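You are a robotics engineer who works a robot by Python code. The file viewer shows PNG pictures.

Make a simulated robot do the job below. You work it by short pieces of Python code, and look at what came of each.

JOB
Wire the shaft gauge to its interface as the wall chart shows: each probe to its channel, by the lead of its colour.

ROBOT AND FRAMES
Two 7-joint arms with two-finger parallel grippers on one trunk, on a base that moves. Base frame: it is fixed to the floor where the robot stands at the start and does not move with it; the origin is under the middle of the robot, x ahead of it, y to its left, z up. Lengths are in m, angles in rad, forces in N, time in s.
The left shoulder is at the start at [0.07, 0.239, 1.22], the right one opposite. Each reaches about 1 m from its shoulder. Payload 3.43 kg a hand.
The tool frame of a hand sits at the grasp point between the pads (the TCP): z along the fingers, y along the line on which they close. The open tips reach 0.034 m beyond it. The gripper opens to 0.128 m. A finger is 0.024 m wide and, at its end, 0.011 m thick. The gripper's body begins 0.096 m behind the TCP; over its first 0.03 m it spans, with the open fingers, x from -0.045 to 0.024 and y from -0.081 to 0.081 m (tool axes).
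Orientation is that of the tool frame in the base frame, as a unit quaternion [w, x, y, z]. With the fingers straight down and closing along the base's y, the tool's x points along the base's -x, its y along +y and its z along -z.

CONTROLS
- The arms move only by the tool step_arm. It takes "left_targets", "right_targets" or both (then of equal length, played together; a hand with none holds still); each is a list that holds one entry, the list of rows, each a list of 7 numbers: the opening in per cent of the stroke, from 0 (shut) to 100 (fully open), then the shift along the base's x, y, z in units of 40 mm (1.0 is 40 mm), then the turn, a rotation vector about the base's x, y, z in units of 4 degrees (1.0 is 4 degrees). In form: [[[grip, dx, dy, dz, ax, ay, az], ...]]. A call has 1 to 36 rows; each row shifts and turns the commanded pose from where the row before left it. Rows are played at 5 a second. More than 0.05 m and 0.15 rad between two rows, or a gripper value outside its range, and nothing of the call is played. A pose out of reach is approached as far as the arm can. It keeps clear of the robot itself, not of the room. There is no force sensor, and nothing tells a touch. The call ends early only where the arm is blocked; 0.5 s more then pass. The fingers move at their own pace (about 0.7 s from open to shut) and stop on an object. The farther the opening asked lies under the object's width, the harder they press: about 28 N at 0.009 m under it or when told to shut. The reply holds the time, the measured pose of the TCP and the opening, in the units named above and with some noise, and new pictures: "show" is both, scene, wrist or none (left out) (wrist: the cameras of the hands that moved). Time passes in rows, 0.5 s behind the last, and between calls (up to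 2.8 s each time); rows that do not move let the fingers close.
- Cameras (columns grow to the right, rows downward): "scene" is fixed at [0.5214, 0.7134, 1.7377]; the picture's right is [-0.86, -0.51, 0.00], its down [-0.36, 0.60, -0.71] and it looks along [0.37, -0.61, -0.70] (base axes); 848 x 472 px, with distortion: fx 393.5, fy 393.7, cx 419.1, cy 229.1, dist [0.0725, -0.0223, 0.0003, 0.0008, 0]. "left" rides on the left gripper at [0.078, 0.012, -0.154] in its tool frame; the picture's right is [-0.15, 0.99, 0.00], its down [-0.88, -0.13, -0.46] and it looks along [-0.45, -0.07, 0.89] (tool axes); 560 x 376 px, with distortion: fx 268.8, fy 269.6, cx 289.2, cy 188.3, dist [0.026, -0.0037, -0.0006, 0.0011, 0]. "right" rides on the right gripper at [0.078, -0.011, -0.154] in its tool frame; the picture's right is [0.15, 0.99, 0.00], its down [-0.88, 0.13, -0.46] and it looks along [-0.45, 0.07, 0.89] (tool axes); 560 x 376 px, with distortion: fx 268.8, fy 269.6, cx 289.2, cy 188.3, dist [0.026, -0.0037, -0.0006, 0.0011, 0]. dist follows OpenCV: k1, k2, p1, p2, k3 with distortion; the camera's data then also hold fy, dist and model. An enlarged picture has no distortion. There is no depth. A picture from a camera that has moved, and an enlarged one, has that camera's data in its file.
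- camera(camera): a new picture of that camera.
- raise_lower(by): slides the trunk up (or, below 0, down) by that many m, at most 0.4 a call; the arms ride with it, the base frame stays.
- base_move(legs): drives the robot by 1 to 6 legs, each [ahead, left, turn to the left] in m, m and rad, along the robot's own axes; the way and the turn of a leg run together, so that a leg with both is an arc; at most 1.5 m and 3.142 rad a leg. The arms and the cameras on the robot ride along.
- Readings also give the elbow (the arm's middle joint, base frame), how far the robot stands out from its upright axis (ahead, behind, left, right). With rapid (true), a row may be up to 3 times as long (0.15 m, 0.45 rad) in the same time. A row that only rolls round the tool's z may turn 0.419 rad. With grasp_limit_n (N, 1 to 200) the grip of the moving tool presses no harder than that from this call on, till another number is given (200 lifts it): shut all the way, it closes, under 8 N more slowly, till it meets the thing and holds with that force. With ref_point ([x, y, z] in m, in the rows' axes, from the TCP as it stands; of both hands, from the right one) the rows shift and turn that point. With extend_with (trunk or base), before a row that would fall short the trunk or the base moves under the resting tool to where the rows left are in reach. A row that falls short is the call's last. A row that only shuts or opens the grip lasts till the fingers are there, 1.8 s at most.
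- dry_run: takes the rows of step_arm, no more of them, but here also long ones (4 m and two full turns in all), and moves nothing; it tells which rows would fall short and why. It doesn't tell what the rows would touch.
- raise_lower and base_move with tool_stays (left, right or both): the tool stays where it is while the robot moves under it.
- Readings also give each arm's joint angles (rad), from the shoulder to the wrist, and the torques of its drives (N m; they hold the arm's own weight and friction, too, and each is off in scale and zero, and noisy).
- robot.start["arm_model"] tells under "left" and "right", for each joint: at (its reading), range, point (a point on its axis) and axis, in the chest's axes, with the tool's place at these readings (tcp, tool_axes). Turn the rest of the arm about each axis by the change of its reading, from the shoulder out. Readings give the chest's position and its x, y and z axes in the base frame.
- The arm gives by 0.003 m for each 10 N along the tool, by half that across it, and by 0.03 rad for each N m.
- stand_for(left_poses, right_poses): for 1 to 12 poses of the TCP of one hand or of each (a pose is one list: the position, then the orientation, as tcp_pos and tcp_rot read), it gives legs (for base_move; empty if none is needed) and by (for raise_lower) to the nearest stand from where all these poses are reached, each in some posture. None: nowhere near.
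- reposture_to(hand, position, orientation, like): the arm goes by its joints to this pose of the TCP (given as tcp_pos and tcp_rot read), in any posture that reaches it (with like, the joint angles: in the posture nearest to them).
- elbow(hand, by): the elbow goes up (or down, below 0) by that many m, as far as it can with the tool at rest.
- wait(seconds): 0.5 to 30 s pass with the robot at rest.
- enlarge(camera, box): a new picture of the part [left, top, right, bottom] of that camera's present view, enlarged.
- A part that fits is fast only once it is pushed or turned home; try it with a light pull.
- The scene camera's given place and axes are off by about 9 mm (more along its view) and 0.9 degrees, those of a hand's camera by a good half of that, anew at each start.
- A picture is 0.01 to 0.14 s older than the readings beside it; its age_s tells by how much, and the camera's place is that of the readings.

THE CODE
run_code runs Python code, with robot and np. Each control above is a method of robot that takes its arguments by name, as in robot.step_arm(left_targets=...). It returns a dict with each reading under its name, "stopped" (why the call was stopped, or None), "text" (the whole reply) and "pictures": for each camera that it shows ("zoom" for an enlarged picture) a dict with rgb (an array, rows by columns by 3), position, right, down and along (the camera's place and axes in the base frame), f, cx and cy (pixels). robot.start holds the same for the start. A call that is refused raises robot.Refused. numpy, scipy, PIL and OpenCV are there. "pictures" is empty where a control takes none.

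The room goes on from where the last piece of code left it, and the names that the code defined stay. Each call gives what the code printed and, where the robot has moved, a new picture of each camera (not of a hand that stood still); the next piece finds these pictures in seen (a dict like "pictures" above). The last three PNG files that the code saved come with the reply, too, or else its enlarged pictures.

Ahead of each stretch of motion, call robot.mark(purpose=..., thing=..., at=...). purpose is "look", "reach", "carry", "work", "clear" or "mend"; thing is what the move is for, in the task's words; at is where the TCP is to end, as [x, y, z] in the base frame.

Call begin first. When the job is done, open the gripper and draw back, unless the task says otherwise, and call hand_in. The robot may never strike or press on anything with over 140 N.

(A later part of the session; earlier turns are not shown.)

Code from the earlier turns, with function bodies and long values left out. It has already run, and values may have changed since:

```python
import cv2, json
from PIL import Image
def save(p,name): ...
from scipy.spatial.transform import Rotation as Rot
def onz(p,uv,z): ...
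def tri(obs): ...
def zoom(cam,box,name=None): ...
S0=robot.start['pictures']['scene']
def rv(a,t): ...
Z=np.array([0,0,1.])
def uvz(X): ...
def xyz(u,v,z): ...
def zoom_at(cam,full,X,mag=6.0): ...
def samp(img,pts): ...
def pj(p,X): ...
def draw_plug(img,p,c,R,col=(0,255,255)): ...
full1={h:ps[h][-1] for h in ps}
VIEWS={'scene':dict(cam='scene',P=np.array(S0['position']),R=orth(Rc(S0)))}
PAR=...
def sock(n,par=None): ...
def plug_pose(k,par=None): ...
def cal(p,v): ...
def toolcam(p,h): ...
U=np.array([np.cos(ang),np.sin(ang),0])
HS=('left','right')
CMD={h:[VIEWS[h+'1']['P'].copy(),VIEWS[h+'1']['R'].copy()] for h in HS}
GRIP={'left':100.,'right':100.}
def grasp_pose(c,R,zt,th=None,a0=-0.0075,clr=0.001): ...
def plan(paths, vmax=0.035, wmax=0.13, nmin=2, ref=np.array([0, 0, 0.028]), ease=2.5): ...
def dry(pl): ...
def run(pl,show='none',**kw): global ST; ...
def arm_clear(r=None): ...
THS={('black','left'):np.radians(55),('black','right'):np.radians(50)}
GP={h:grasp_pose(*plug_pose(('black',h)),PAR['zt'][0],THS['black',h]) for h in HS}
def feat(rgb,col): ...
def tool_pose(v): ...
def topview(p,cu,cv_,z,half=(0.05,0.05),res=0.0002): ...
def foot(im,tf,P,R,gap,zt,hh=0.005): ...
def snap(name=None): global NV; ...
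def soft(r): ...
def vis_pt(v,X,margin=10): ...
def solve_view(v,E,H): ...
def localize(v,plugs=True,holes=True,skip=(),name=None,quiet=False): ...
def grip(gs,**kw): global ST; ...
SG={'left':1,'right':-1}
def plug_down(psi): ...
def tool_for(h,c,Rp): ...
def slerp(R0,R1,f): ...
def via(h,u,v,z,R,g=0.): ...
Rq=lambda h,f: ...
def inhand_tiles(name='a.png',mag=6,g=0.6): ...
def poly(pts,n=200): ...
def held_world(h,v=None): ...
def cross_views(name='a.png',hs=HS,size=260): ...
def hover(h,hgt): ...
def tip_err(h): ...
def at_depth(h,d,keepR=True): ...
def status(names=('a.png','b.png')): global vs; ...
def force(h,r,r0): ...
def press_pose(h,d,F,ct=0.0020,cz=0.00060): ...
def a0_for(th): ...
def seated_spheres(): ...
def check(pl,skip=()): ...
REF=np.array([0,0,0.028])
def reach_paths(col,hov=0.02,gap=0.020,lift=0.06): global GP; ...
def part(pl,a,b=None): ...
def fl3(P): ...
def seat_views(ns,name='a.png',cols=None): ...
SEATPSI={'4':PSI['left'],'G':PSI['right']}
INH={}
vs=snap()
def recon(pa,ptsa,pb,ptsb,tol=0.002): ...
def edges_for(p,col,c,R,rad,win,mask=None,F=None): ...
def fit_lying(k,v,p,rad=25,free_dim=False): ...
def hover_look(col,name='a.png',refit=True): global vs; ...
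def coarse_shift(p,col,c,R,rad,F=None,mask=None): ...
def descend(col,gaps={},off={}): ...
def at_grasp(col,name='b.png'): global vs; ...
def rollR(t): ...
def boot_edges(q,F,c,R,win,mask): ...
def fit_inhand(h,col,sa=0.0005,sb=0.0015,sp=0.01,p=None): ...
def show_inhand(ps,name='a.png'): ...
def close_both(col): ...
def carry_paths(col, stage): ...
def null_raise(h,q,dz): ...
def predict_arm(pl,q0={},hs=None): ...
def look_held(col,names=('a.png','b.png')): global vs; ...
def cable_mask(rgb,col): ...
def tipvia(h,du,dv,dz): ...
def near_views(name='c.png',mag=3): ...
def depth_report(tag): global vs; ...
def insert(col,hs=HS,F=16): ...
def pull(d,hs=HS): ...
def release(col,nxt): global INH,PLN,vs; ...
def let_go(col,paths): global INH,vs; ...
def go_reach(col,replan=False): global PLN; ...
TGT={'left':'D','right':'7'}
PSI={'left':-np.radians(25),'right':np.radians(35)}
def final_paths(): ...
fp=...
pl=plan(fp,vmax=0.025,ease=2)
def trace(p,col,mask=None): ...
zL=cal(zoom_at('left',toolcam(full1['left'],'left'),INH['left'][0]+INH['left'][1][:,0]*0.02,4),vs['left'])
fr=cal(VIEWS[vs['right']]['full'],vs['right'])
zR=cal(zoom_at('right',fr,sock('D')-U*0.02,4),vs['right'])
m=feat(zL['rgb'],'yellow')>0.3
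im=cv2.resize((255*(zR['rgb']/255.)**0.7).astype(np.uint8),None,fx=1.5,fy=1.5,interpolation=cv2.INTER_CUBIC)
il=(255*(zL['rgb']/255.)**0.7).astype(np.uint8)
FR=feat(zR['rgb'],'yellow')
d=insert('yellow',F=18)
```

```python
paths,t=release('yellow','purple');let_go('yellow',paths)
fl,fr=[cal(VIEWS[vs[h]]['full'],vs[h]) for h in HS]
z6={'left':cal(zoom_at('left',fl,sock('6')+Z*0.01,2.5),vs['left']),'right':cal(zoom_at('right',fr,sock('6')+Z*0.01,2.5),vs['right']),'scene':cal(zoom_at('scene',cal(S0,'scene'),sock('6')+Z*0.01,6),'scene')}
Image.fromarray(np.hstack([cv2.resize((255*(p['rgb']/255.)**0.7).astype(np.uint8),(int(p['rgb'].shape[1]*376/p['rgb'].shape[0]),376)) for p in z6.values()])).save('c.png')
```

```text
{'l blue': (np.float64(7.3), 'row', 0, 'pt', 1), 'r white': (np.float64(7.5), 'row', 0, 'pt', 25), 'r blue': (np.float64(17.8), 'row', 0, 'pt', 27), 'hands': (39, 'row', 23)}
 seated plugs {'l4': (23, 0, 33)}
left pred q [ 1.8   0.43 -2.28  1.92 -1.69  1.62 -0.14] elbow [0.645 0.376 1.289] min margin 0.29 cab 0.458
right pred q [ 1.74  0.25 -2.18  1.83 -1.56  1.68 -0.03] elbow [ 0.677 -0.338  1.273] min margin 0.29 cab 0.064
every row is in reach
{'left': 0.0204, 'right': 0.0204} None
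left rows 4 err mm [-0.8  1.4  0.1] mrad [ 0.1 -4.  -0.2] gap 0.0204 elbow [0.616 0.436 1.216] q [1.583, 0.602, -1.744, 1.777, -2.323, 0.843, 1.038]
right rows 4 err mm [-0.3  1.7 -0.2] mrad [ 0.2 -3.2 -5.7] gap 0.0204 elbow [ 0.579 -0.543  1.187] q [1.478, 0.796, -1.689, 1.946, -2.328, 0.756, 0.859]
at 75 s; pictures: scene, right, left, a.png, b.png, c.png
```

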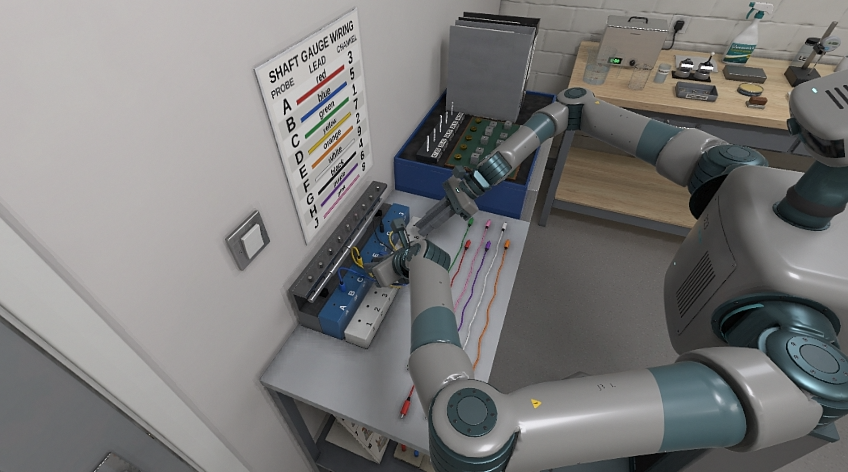

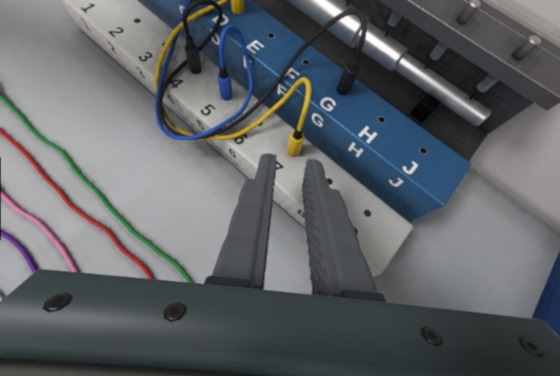

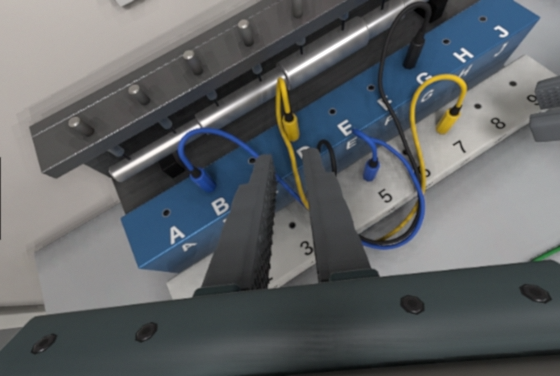

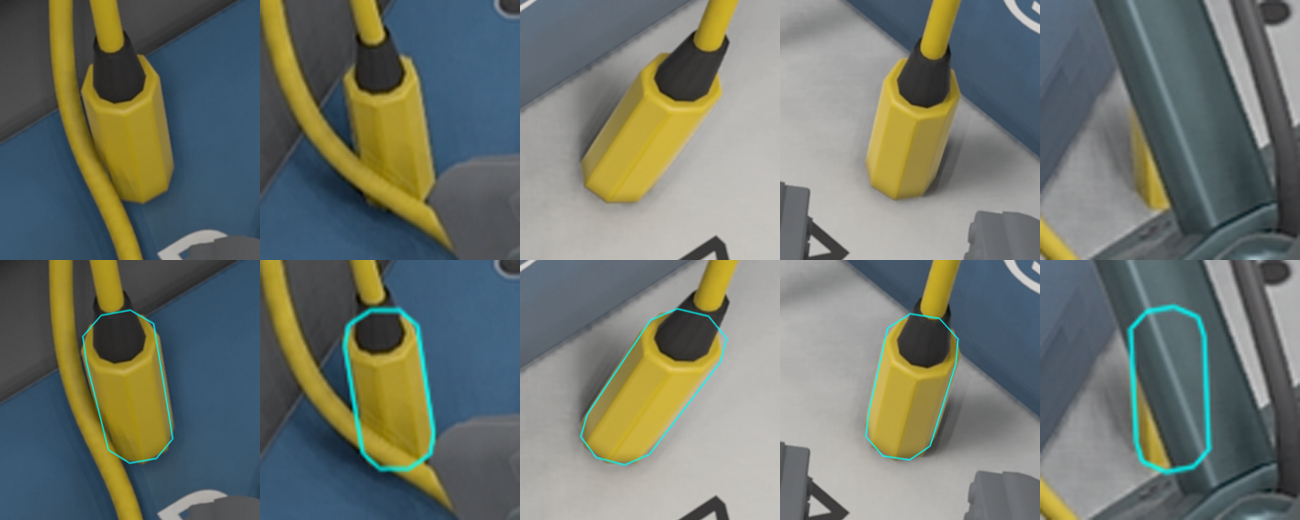

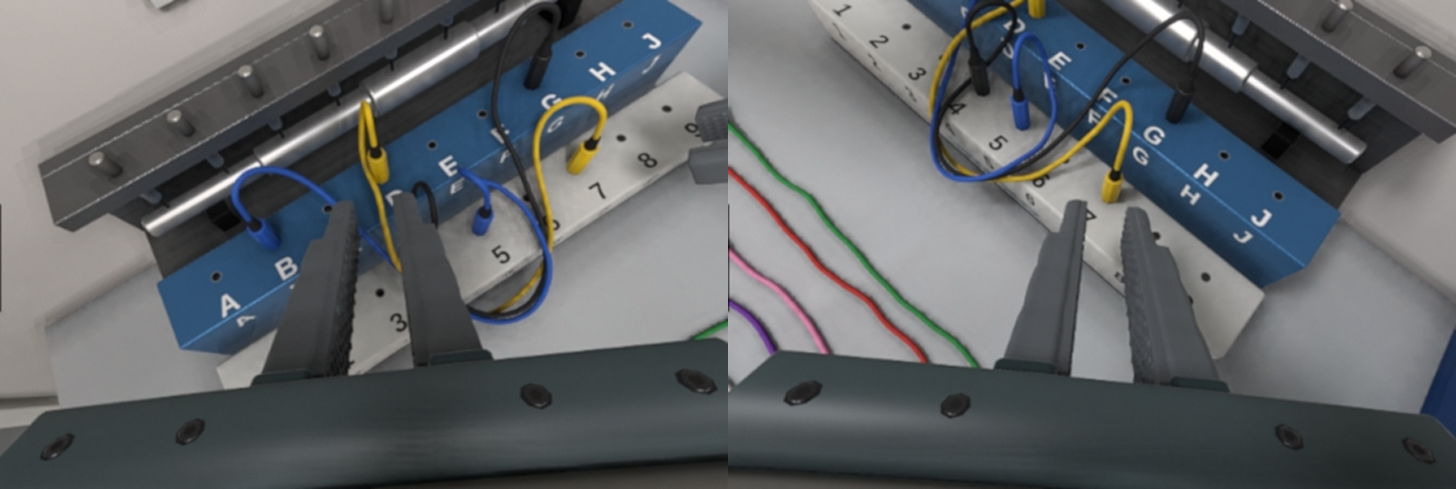

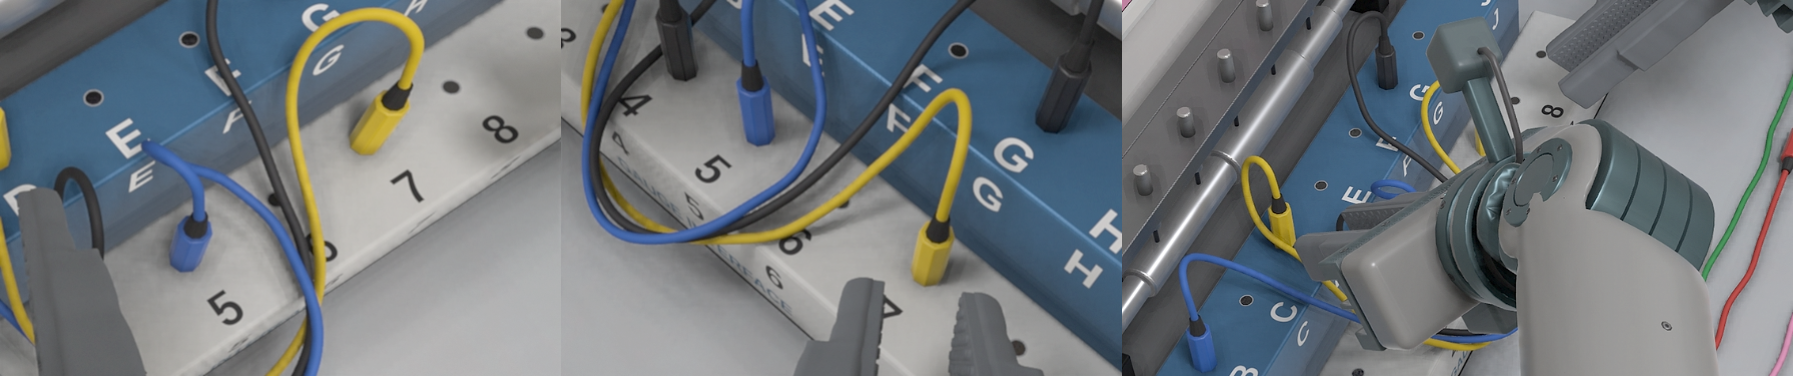

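```python
def recon2(pa,ptsa,pb,ptsb,org,tol=0.0015):
    cb=poly(ptsb,300)
    for uv in ptsa:
        T=[tri([(pa,uv),(pb,x)]) for x in cb];e=np.array([max(t[1]) for t in T]);loc=[i for i in range(1,len(e)-1) if e[i]<e[i-1] and e[i]<=e[i+1] and e[i]<tol]
        print('  ',uv,[(uvz(T[i][0]-org)*1000).round(0).tolist() for i in loc])
o=sock('6')
print('black');recon2(z6['left'],[(213,20),(222,80),(250,135),(280,200),(300,260),(305,320)],z6['right'],[(415,0),(365,55),(325,120),(280,175),(220,215),(170,233),(120,232),(70,210)],o)
print('yellow');recon2(z6['left'],[(370,15),(320,35),(295,90),(297,150),(310,220),(318,280),(300,340)],z6['right'],[(400,170),(405,110),(392,93),(365,120),(320,175),(270,215),(200,238),(150,238),(90,222)],o)
print('blue');recon2(z6['left'],[(215,180),(250,200),(285,245),(310,300),(315,360)],z6['right'],[(245,20),(262,90),(250,150),(205,200),(150,232),(90,235),(45,205)],o)
robot.mark(purpose='reach',thing='purple lead',at=fl3(GP['left'][0]))
```

```text
black
   (213, 20) [[56.0, -1.0, 53.0]]
   (222, 80) [[42.0, 2.0, 36.0]]
   (250, 135) [[22.0, 1.0, 21.0]]
   (280, 200) [[-4.0, 4.0, 9.0]]
   (300, 260) [[-26.0, 11.0, 3.0]]
   (305, 320) [[-46.0, 25.0, -1.0]]
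yellow
   (370, 15) [[20.0, -36.0, 62.0], [17.0, -29.0, 70.0]]
   (320, 35) [[32.0, -32.0, 45.0], [26.0, -22.0, 57.0]]
   (295, 90) [[22.0, -16.0, 35.0]]
   (297, 150) [[7.0, -11.0, 17.0]]
   (310, 220) [[-16.0, -2.0, 4.0]]
   (318, 280) [[-36.0, 11.0, 1.0]]
   (300, 340) [[-51.0, 31.0, -3.0]]
blue
   (215, 180) [[15.0, 24.0, 20.0]]
   (250, 200) [[1.0, 17.0, 16.0]]
   (285, 245) [[-20.0, 15.0, 10.0]]
   (310, 300) [[-41.0, 20.0, 4.0]]
   (315, 360) [[-60.0, 34.0, 2.0]]
at 75 s; pictures: none, as the robot has not moved
```

```python
A0={}
def gp_for(k):
    th=THS[k];return grasp_pose(*plug_pose(k),PAR['zt'][0],th,A0.get(k,a0_for(th)),0.0012 if k[1]=='left' else 0.0016)
def reach_paths(col,hov=0.02,gap=0.020,lift=0.06):
    global GP
    GP={};paths={}
    for h in HS:
        GP[h]=gp_for((col,h));g=gap/0.00128
        P0,R0=CMD[h];P1=P0-R0[:,2]*0.03+Z*0.012;Pg,Rg=GP[h]
        a=uvz(P1+R0@REF);b=uvz(Pg+Rg@REF)+[0,0,lift];Rm=slerp(R0,Rg,.5)
        m=np.array([min(0.35*a[0]+0.65*b[0],0.90),0.45*a[1]+0.55*b[1],max(a[2],0.965)+0.005])
        paths[h]=[(P1,R0,g),(xyz(*m)-Rm@REF,Rm,g),(Pg+Z*lift,Rg,g),(Pg+Z*hov,Rg,g)]
    return paths
def hover_look(col,name='a.png',refit=True):
    global vs
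    vs=snap();ims=[]
    for h in HS:
        k=(col,h);P,R=localize(vs[h],skip=[k] if refit else []);print('  true-cmd',(uvz(P-CMD[h][0])*1000).round(1),(Rot.from_matrix(R@CMD[h][1].T).as_rotvec()*1000).round(1))
        f=cal(VIEWS[vs[h]]['full'],vs[h]);p=zoom_at(h,f,plug_pose(k)[0],6)
        if refit: fit_lying(k,vs[h],p)
        GP[h]=gp_for(k)
        im=(255*(p['rgb']/255.)**0.7).astype(np.uint8);draw_plug(im,cal(p,vs[h]),*plug_pose(k));ims.append(cv2.resize(im[:,92:468],(376,376)))
        c=plug_pose(k)[0];cu=uvz(c);im,tf=topview(cal(zoom_at(h,f,c,3),vs[h]),cu[0],cu[1],PAR['zt'][0]+0.002,(.0376,.0376));foot(im,tf,*GP[h],GRIP[h]*.00128,PAR['zt'][0]);ims.append(cv2.resize(im,(376,376)))
    Image.fromarray(np.hstack(ims)).save(name)
THS['purple','left']=np.radians(45);A0['purple','left']=-0.0095;THS['purple','right']=np.radians(53)
go_reach('purple',True);hover_look('purple')
```

```text
{'hands': (33, 'row', 22)}
 seated plugs {}
left pred q [ 1.78  0.37 -2.29  1.88 -1.68  1.68 -0.12] elbow [0.652 0.354 1.281] min margin 0.27 cab 0.437
right pred q [ 1.75  0.29 -2.16  1.84 -1.57  1.66 -0.05] elbow [ 0.671 -0.354  1.273] min margin 0.31 cab 0.098
every row is in reach
left rows 22 err mm [-1.1 -0.1 -1.4] mrad [ 2.8  3.2 -2.8] gap 0.0204 elbow [0.651 0.355 1.282] q [1.77, 0.377, -2.283, 1.899, -1.689, 1.695, -0.106]
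right rows 22 err mm [ 1.  -2.7 -0.4] mrad [-0.1  8.2  5. ] gap 0.0204 elbow [ 0.669 -0.356  1.275] q [1.747, 0.295, -2.161, 1.859, -1.578, 1.655, -0.044]
left forearm to cabinet 0.437; right forearm to cabinet 0.193; 
left33 [ 0.3 -1.   0.5  0.1  0.1  0. ] sd [0.14 0.26 0.13 1.33 1.33 1.27] {'green': 0.3, 'orange': 0.31, 'red': 0.22}
  true-cmd [-0.5 -0.1 -0.6] [ 3.3  2.8 -2.4]
('purple', 'left') moved mm [-0.19  0.13] deg 1.1 rms 0.23 n 102 ddim [-0.    0.01]
right33 [-0.6  0.3  0.5  0.1 -0.1 -0.1] sd [0.17 0.34 0.2  1.51 1.44 1.46] {'orange': 0.29, 'red': 0.25}
  true-cmd [ 0.2 -1.8  0. ] [-0.1  7.6  4.1]
('purple', 'right') moved mm [0.02 0.07] deg -1.1 rms 0.26 n 105 ddim [-0.    0.01]
at 80 s; pictures: scene, right, left, a.png
```

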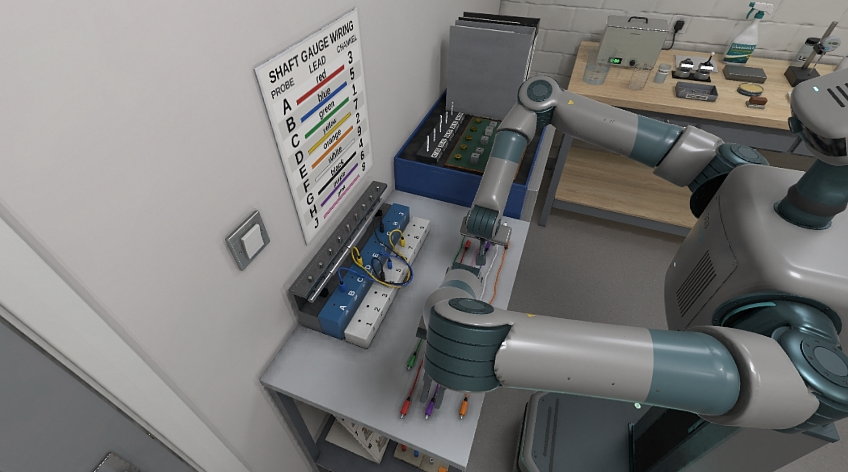

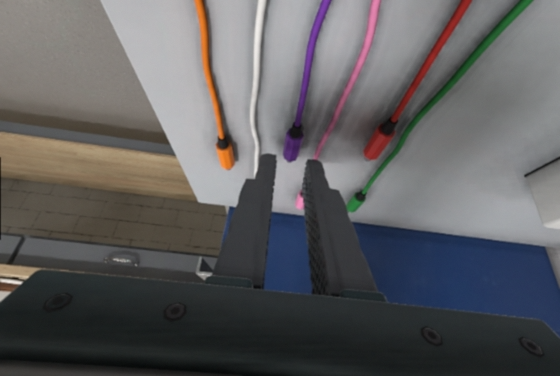

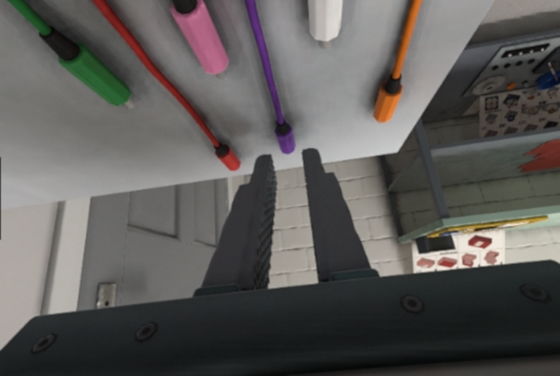

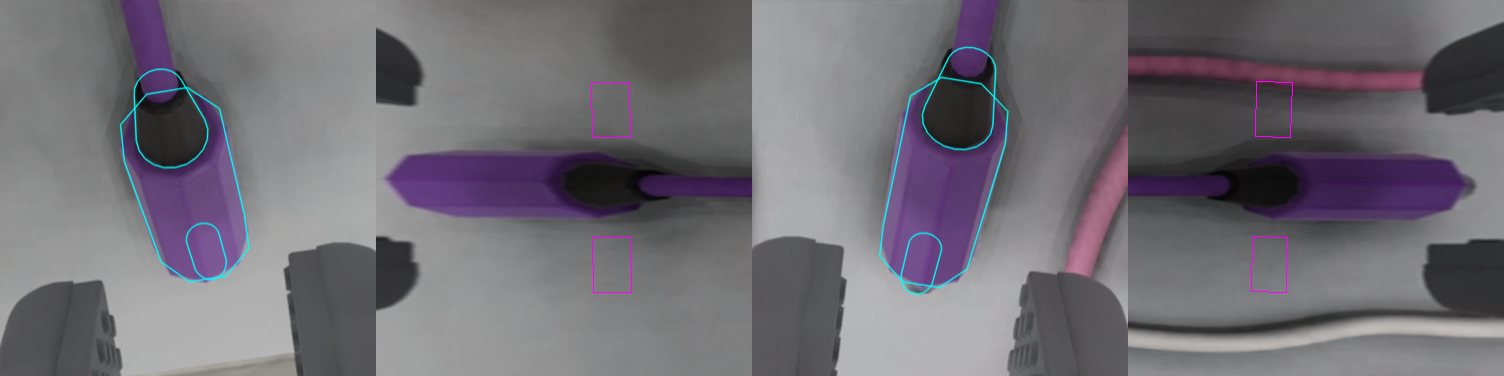

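```python
descend('purple',off={'right':-U*0.0012});at_grasp('purple');close_both('purple')
TGT={'left':'6','right':'H'};PSI={'left':-np.radians(28),'right':np.radians(35)}
for h in HS: CMD[h]=list(tool_pose(vs[h]))
def pitch_roll(h,phi,frac):
    # roll about the plug's own axis by frac of the whole roll, then pitch it down by phi
    R0=CMD[h][1];Rp=R0@INH[h][1];a=Rp[:,0];ax=np.cross(Z,a);ax/=np.linalg.norm(ax)
    full=np.arccos(np.clip(a@-Z,-1,1));R90=rv(ax,full)@Rp;Rf=plug_down(PSI[h])
    rho=Rot.from_matrix(R90.T@Rf).as_rotvec()[0]
    return rv(ax,full*phi/90)@Rp@rollR(rho*frac)@INH[h][1].T
def carry2(stage,rollf={'left':(.2,.8),'right':(.2,.8)},zc=0.975,du=0.04):
    a={h:uvz(CMD[h][0]+CMD[h][1]@INH[h][0]) for h in HS};mid=(a['left']+a['right'])/2;half=(a['left'][1]-a['right'][1])/2;paths={}
    sm=(np.array(stage['left'])+stage['right'])/2;sh=(stage['left'][1]-stage['right'][1])/2
    for h in HS:
        s=SG[h];b=np.array(stage[h],float);Rf=pitch_roll(h,90,1)
        w1=a[h]+[0,-s*0.012,0.036]
        w2=np.array([a[h][0]+0.1*(b[0]-a[h][0]),mid[1]+0.08*(sm[1]-mid[1])+s*(0.6*half+0.4*sh),zc-0.025])
        w3=np.array([a[h][0]+0.45*(b[0]-a[h][0]),mid[1]+0.45*(sm[1]-mid[1])+s*(0.15*half+0.85*sh),zc])
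        paths[h]=[via(h,*w1,pitch_roll(h,4,rollf[h][0])),via(h,*w2,pitch_roll(h,42,rollf[h][1])),via(h,*w3,pitch_roll(h,84,1)),via(h,*b,Rf)]
    return paths
stage={'left':(0.835,-0.058,0.952),'right':(0.86,-0.17,0.966)}
paths=carry2(stage,{'left':(.2,.8),'right':(.15,.6)});pl=plan(paths,vmax=0.03);print(len(pl['left']['rows']));check(pl);predict_arm(pl);dry(pl)
pl2=plan({h:paths[h]+[tipvia(h,0,0,.02)] for h in HS},vmax=0.03);check(pl2);predict_arm(pl2)
```

```text
{'l table': (np.float64(2.0), 'row', 4, 'pt', 2), 'r table': (np.float64(2.4), 'row', 4, 'pt', 2), 'hands': (33, 'row', 4)}
 seated plugs {}
left rows 4 err mm [-0.  -0.5 -0.7] mrad [-5.4 -0.3 -0.9] gap 0.0204 elbow [0.653 0.352 1.267] q [1.745, 0.365, -2.302, 1.868, -1.693, 1.663, -0.094]
right rows 4 err mm [ 1.4 -0.9 -0.7] mrad [-5.7 -1.1 -7.4] gap 0.0201 elbow [ 0.674 -0.35   1.259] q [1.714, 0.279, -2.169, 1.827, -1.588, 1.648, -0.014]
left34 [ 0.6 -0.2  0.  -0.2 -0.2  1.2] sd [0.09 0.25 0.12 1.43 1.2  1.16] {'pink': 0.2, 'green': 0.3, 'orange': 0.32, 'purple': 0.31}
  true-cmd [ 0.9 -0.6  0.2] corner [-10.3  -0.9  -4.6] in hand [ 1.5  1.  38. ] [-0.7108  0.0011  0.7034]
right34 [ 0.2  1.   0.2 -0.  -0.1 -0.1] sd [0.13 0.34 0.17 1.49 1.39 1.45] {'orange': 0.35, 'red': 0.24, 'purple': 0.3}
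  true-cmd [1.3 0.2 0.4] corner [-9.9  0.1 -3.8] in hand [ 1.8 -0.  37. ] [-0.7953  0.0073  0.6062]
{'left': 0.0115, 'right': 0.0113} None
left in-hand d(a,s,k) mm [ 0.2  -0.05  0.55] pitch/yaw mrad [5. 1.] roll 18 boot -0.04 res 0.044 62 c [ 0.9 -0.  37.7]
right in-hand d(a,s,k) mm [0.15 0.13 0.58] pitch/yaw mrad [ 1. 14.] roll 27 boot -0.06 res 0.064 53 c [ 1.3  0.1 36.6]
24
{'l table': (np.float64(2.1), 'row', 0, 'pt', 27), 'r table': (np.float64(2.8), 'row', 0, 'pt', 3), 'hands': (32, 'row', 1)}
 seated plugs {}
left pred q [ 1.56  0.42 -1.77  2.05 -2.46  1.14  1.39] elbow [0.652 0.365 1.208] min margin 0.11 cab 0.393
right pred q [ 1.53  0.95 -1.78  2.12 -2.47  0.69  1.01] elbow [ 0.531 -0.591  1.2  ] min margin 0.12 cab 0.097
every row is in reach
{'l table': (np.float64(2.1), 'row', 0, 'pt', 27), 'r table': (np.float64(2.8), 'row', 0, 'pt', 3), 'hands': (32, 'row', 1)}
 seated plugs {'l5': (20, 30, 1)}
left pred q [ 1.56  0.35 -1.79  1.66 -2.32  0.89  1.15] elbow [0.661 0.337 1.208] min margin 0.11 cab 0.385
right pred q [ 1.65  0.69 -1.92  1.57 -2.02  0.41  0.65] elbow [ 0.607 -0.507  1.236] min margin 0.12 cab 0.097
at 82 s; pictures: scene, right, left, b.png, a.png
```

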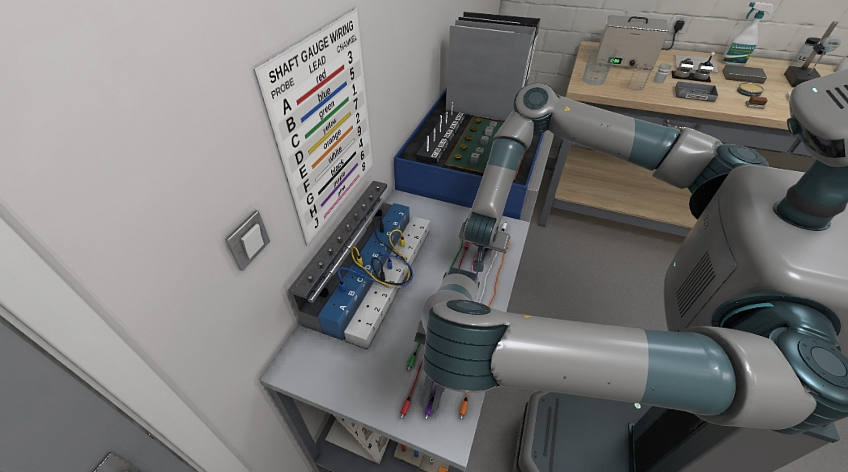

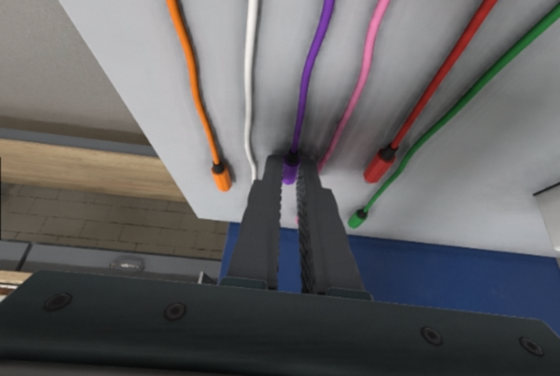

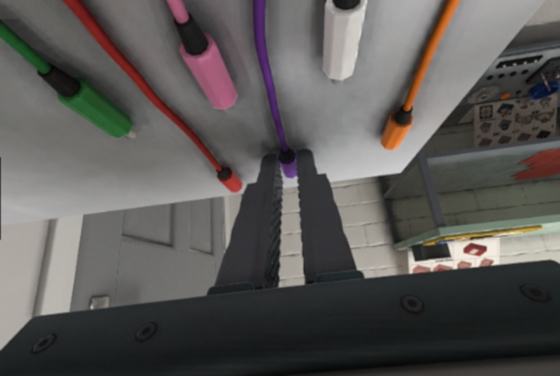

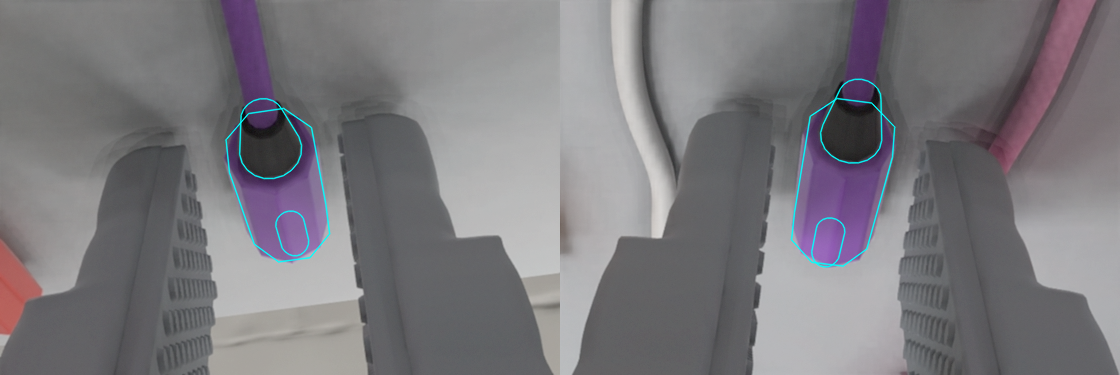

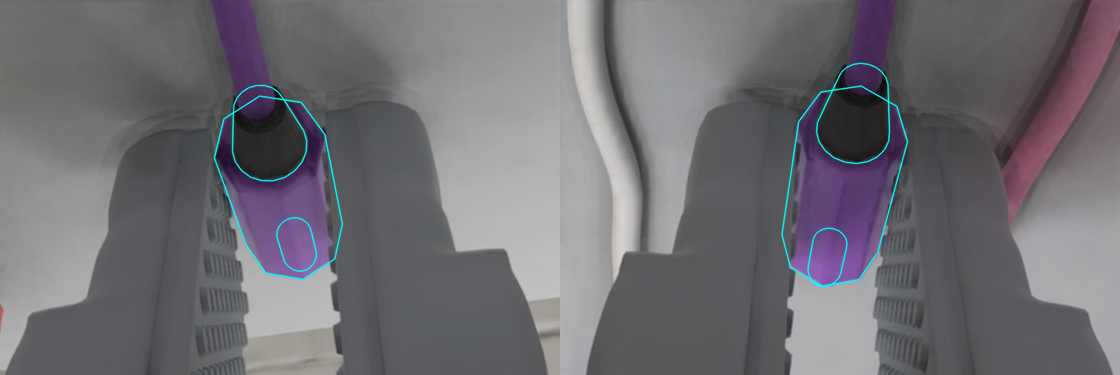

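```python
robot.mark(purpose='carry',thing='purple lead',at=fl3(hover('left',.006)[0]))
run(pl);arm_clear();look_held('purple');zoom('scene',[330,190,500,340],'b.png')
```

```text
left rows 24 err mm [-0.3 -0.5 -0.2] mrad [0.9 0.7 2.3] gap 0.0112 elbow [0.652 0.367 1.209] q [1.545, 0.419, -1.761, 2.065, -2.477, 1.168, 1.395]
right rows 24 err mm [-1.2  1.3 -1.7] mrad [ 1.2 -5.8 -6.7] gap 0.0112 elbow [ 0.53  -0.59   1.202] q [1.511, 0.956, -1.772, 2.136, -2.505, 0.702, 1.035]
left forearm to cabinet 0.393; right forearm to cabinet 0.097; 
left in-hand d(a,s,k) mm [ 0.03 -0.07 -0.05] pitch/yaw mrad [-1. -7.] roll 19 boot -0.23 res 0.059 57 c [ 0.9 -0.1 37.8]
   left true-cmd [-0.7 -0.6 -0.4] tip [-116.87    3.62   31.87] tilt [1. 6.] nH 7
right in-hand d(a,s,k) mm [ 0.04 -0.04 -0.2 ] pitch/yaw mrad [ 1. -3.] roll 27 boot -0.15 res 0.098 53 c [ 1.4  0.1 36.8]
   right true-cmd [-1.3  0.7 -1.1] tip [-156.84  -14.67   10.45] tilt [3. 4.] nH 7
at 88 s; pictures: scene, right, left, a.png, b.png
```

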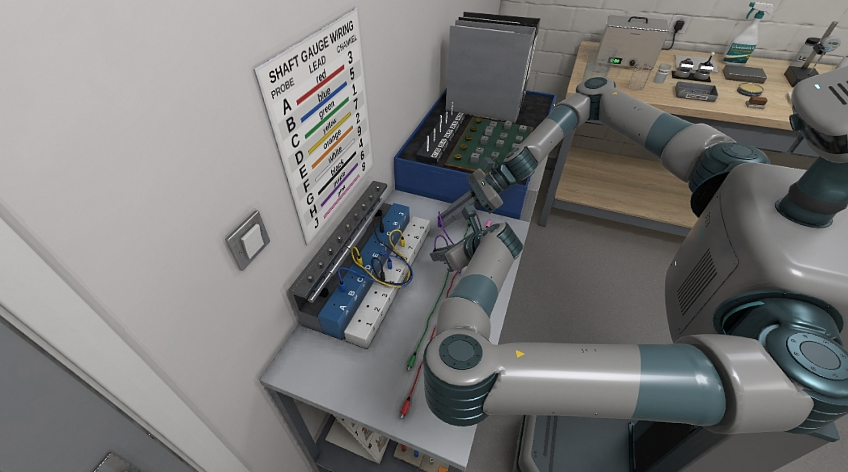

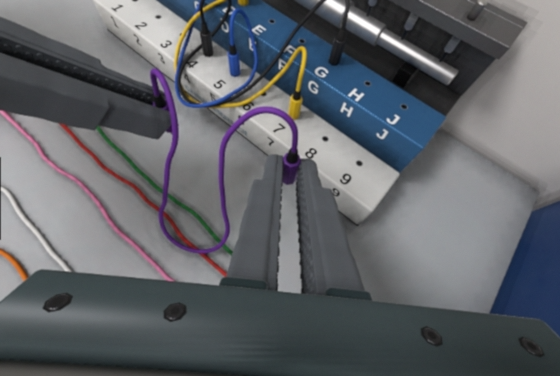

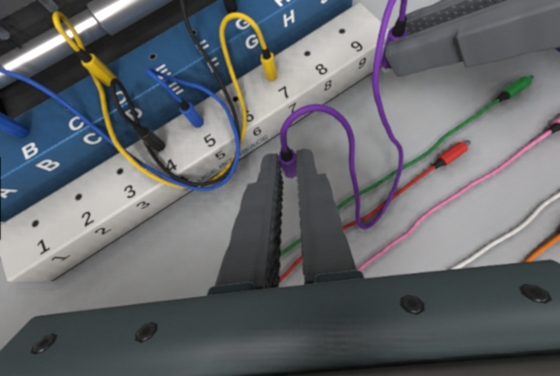

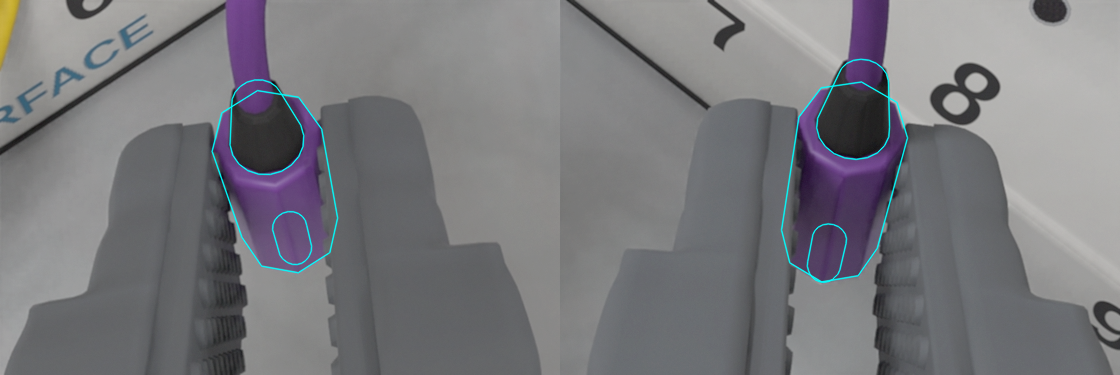

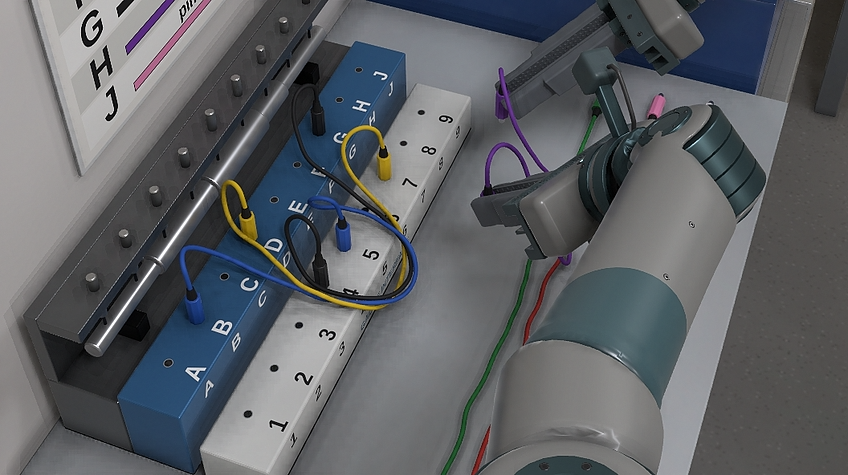

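```python
for h in HS: CMD[h]=list(tool_pose(vs[h]))
fp={'left':[tipvia('left',-.05,0,.024),tipvia('left',0,-.0025,.016)],
    'right':[tipvia('right',-.06,-.006,.012),tipvia('right',0,0,.006)]}
pl=plan(fp,vmax=0.025,ease=2);check(pl);predict_arm(pl)
R_hover=run(pl);arm_clear();look_held('purple');zoom('scene',[345,195,445,285],'b.png');near_views()
```

```text
{'hands': (73, 'row', 9)}
 seated plugs {'l5': (21, 9, 5)}
left pred q [ 1.54  0.35 -1.78  1.65 -2.34  0.89  1.15] elbow [0.661 0.335 1.202] min margin 0.39 cab 0.383
right pred q [ 1.63  0.68 -1.93  1.56 -2.06  0.4   0.68] elbow [ 0.609 -0.505  1.231] min margin 0.37 cab 0.096
left rows 9 err mm [-0.3  0.2 -1.6] mrad [ 2.7 -1.5  2.7] gap 0.0111 elbow [0.662 0.338 1.202] q [1.55, 0.349, -1.784, 1.674, -2.349, 0.906, 1.169]
right rows 9 err mm [0.2 0.1 0.2] mrad [-2.8 -0.3 -2.2] gap 0.0112 elbow [ 0.607 -0.507  1.227] q [1.625, 0.695, -1.908, 1.587, -2.086, 0.424, 0.689]
left forearm to cabinet 0.381; right forearm to cabinet 0.108; 
left in-hand d(a,s,k) mm [ 0.   -0.11  0.03] pitch/yaw mrad [-2. -6.] roll 19 boot -0.2 res 0.085 55 c [ 0.9 -0.2 37.7]
   left true-cmd [-0.   0.1 -0.4] tip [ 0.1  -1.94 15.6 ] tilt [2. 8.] nH 5
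right in-hand d(a,s,k) mm [ 0.02 -0.09  0.  ] pitch/yaw mrad [-1. -2.] roll 26 boot -0.13 res 0.093 56 c [ 1.4  0.  36.8]
   right true-cmd [ 0.4 -0.5  0.4] tip [ 0.28 -0.59  6.32] tilt [-3. -2.] nH 5
at 90 s; pictures: scene, right, left, a.png, b.png, c.png
```

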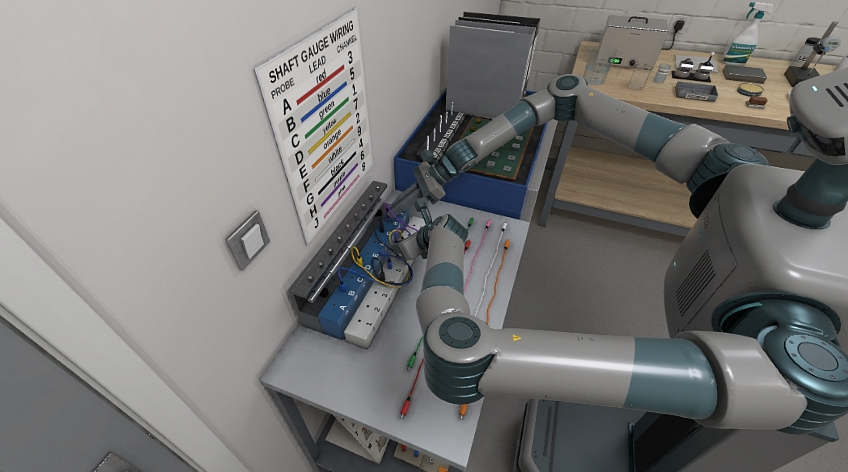

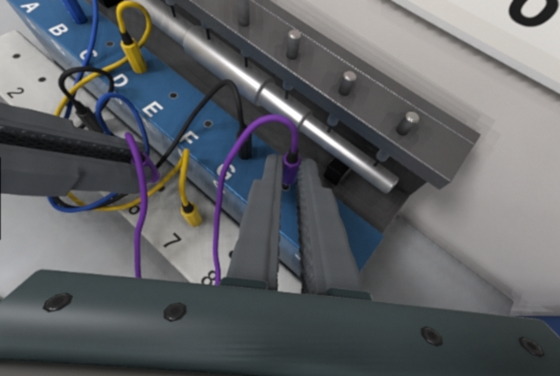

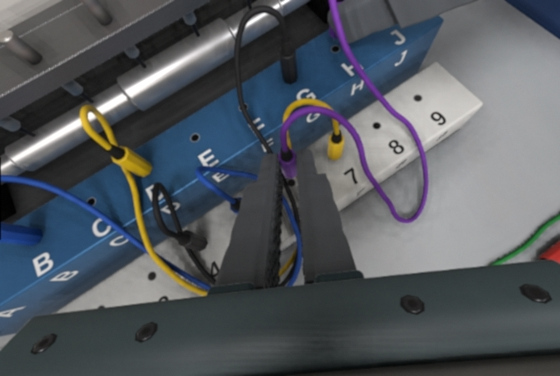

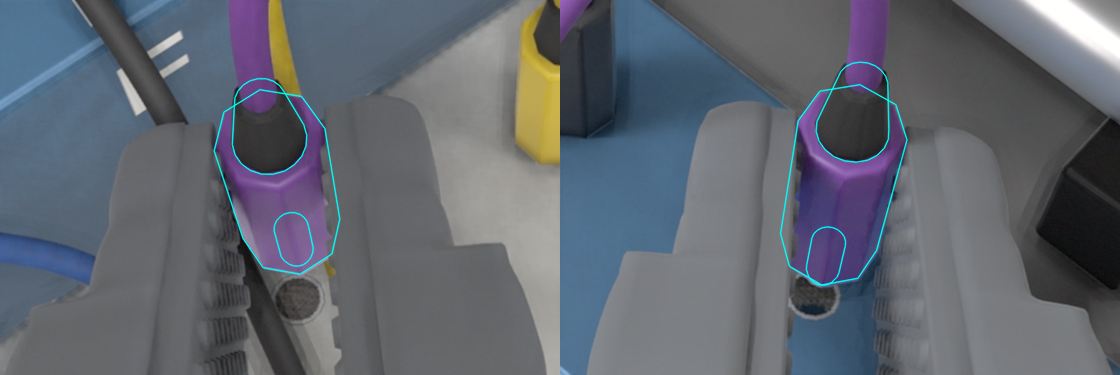

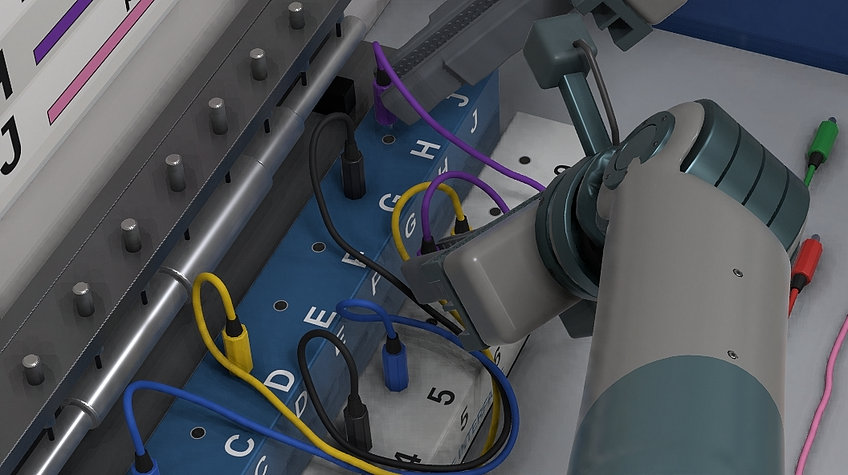

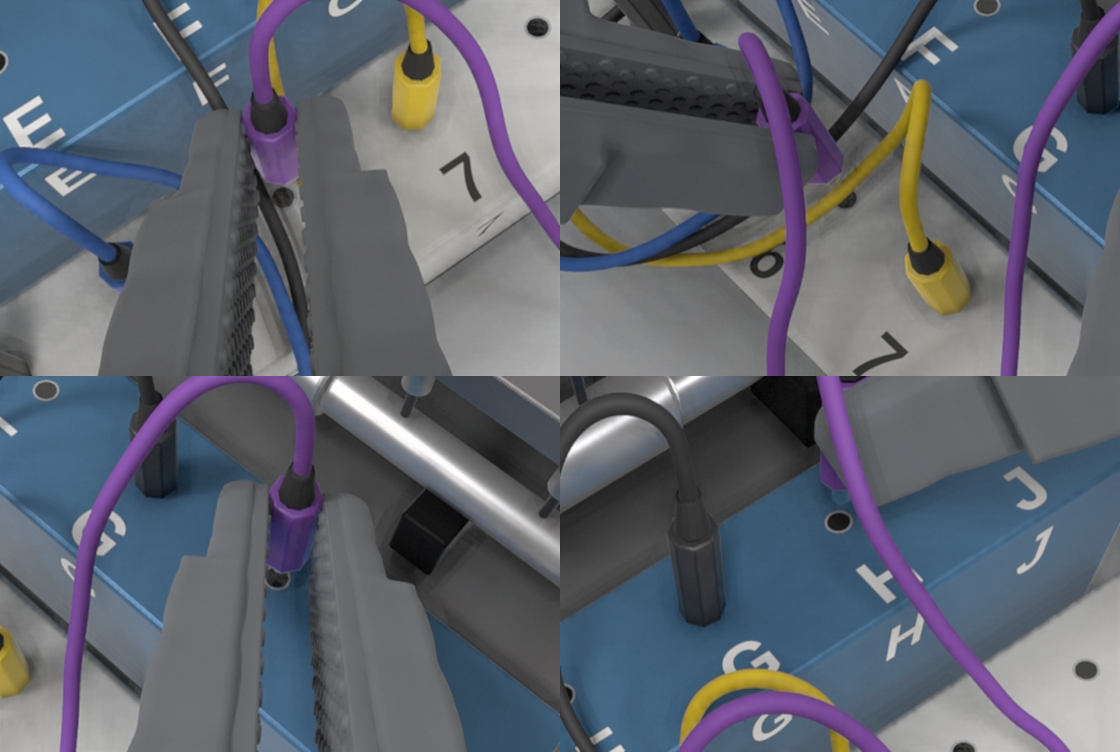

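```python
CMD['left']=list(tool_pose(vs['left']))
robot.mark(purpose='work',thing='purple lead',at=fl3(hover('left',.003)[0]))
pl=plan({'left':[tipvia('left',-.0005,-.002,.004),tipvia('left',.002,.005,.0025),tipvia('left',.0045,.0135,.0025),tipvia('left',0,0,.003)]},vmax=0.008,ease=1.5);check(pl)
R_hover=run(pl);look_held('purple');near_views()
```

```text
{'l blue': (np.float64(17.7), 'row', 5, 'pt', 3), 'hands': (73, 'row', 0)}
 seated plugs {'l5': (5, 5, 5)}
left rows 7 err mm [ 0.9 -1.6 -0.7] mrad [-2.   4.3 -4.7] gap 0.0111 elbow [0.657 0.338 1.193] q [1.52, 0.356, -1.773, 1.663, -2.361, 0.885, 1.154]
left in-hand d(a,s,k) mm [ 0.04  0.05 -0.05] pitch/yaw mrad [1. 2.] roll 18 boot -0.16 res 0.078 55 c [ 0.9 -0.2 37.8]
   left true-cmd [ 0.3 -1.1  0.4] tip [ 0.02 -1.42  3.3 ] tilt [-4. -4.] nH 5
right in-hand d(a,s,k) mm [ 0.03  0.02 -0.04] pitch/yaw mrad [-1. -0.] roll 27 boot -0.13 res 0.085 54 c [ 1.4  0.  36.8]
   right true-cmd [ 0.4 -0.4  0.3] tip [ 0.22 -0.4   6.17] tilt [-4. -2.] nH 5
at 92 s; pictures: scene, left, a.png, c.png
```

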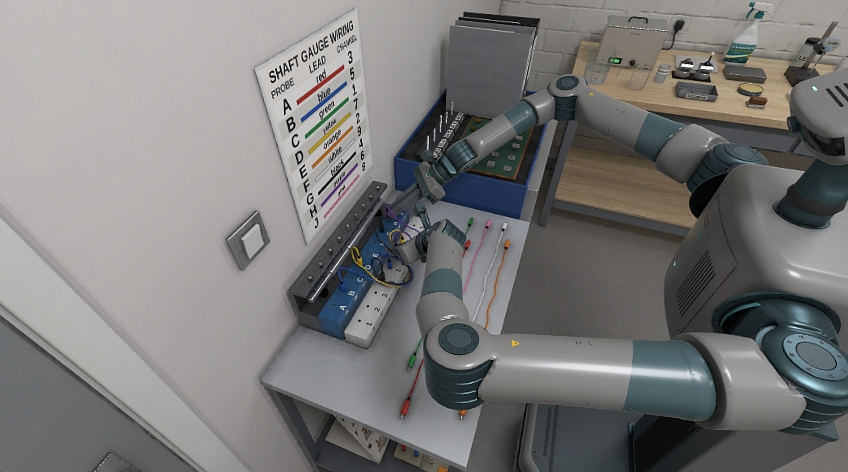

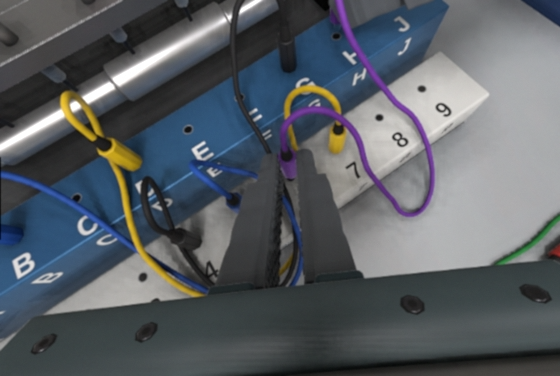

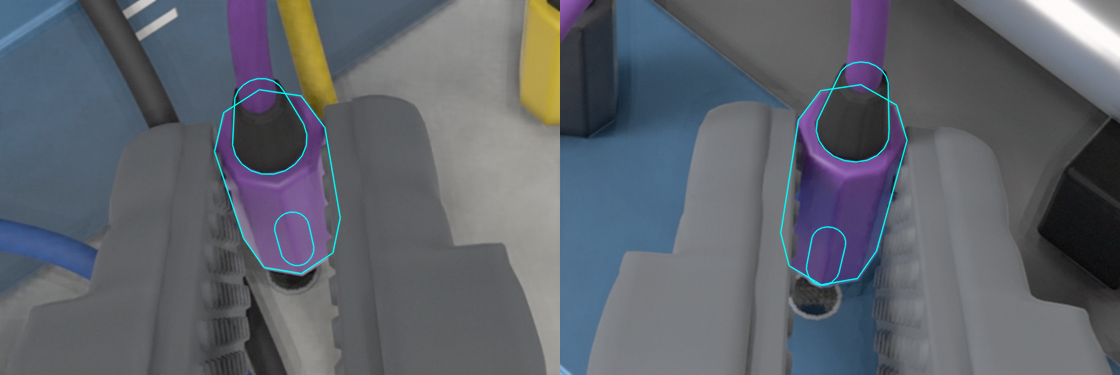

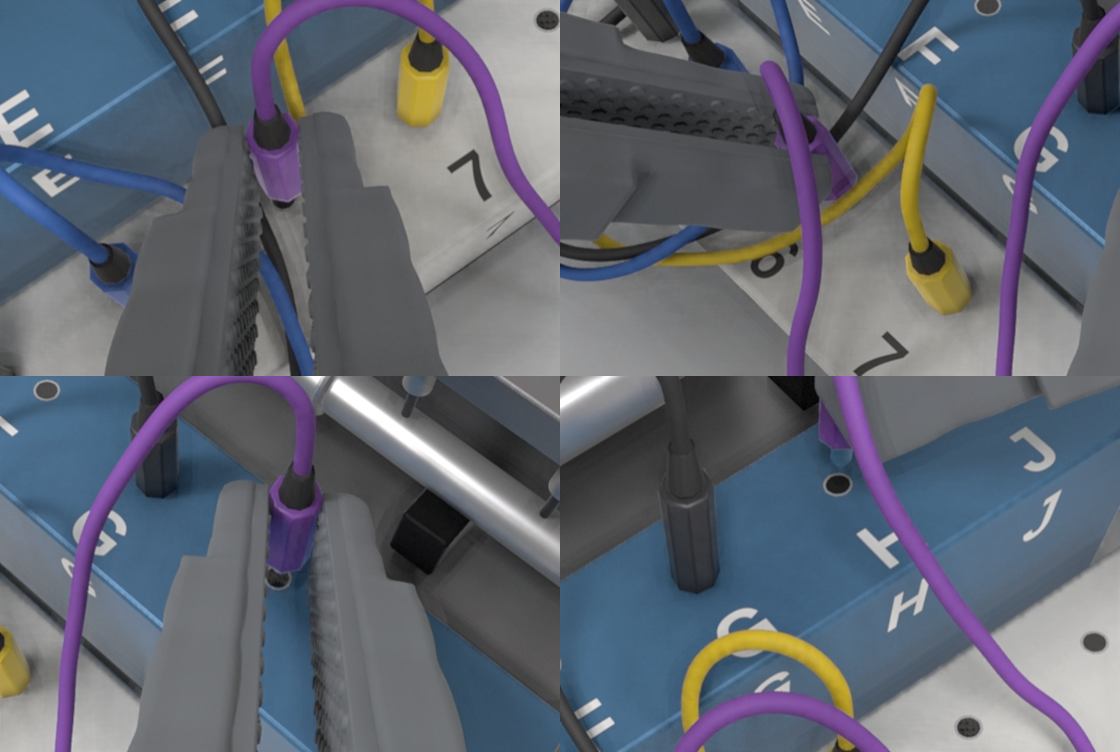

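```python
fl,fr=[cal(VIEWS[vs[h]]['full'],vs[h]) for h in HS]
zl=cal(zoom_at('left',fl,sock('6')+Z*0.012,4.5),vs['left']);zr=cal(zoom_at('right',fr,sock('6')+Z*0.012-U*0.005,4.5),vs['right'])
Image.fromarray(np.hstack([cv2.resize((255*(p['rgb']/255.)**0.7).astype(np.uint8),None,fx=1.5,fy=1.5,interpolation=cv2.INTER_CUBIC) for p in(zl,zr)])).save('a.png')
sz=cal(zoom_at('scene',cal(S0,'scene'),sock('6')+Z*0.012,6),'scene');save(sz,'b.png')
```

```text
at 92 s; pictures: a.png, b.png
```

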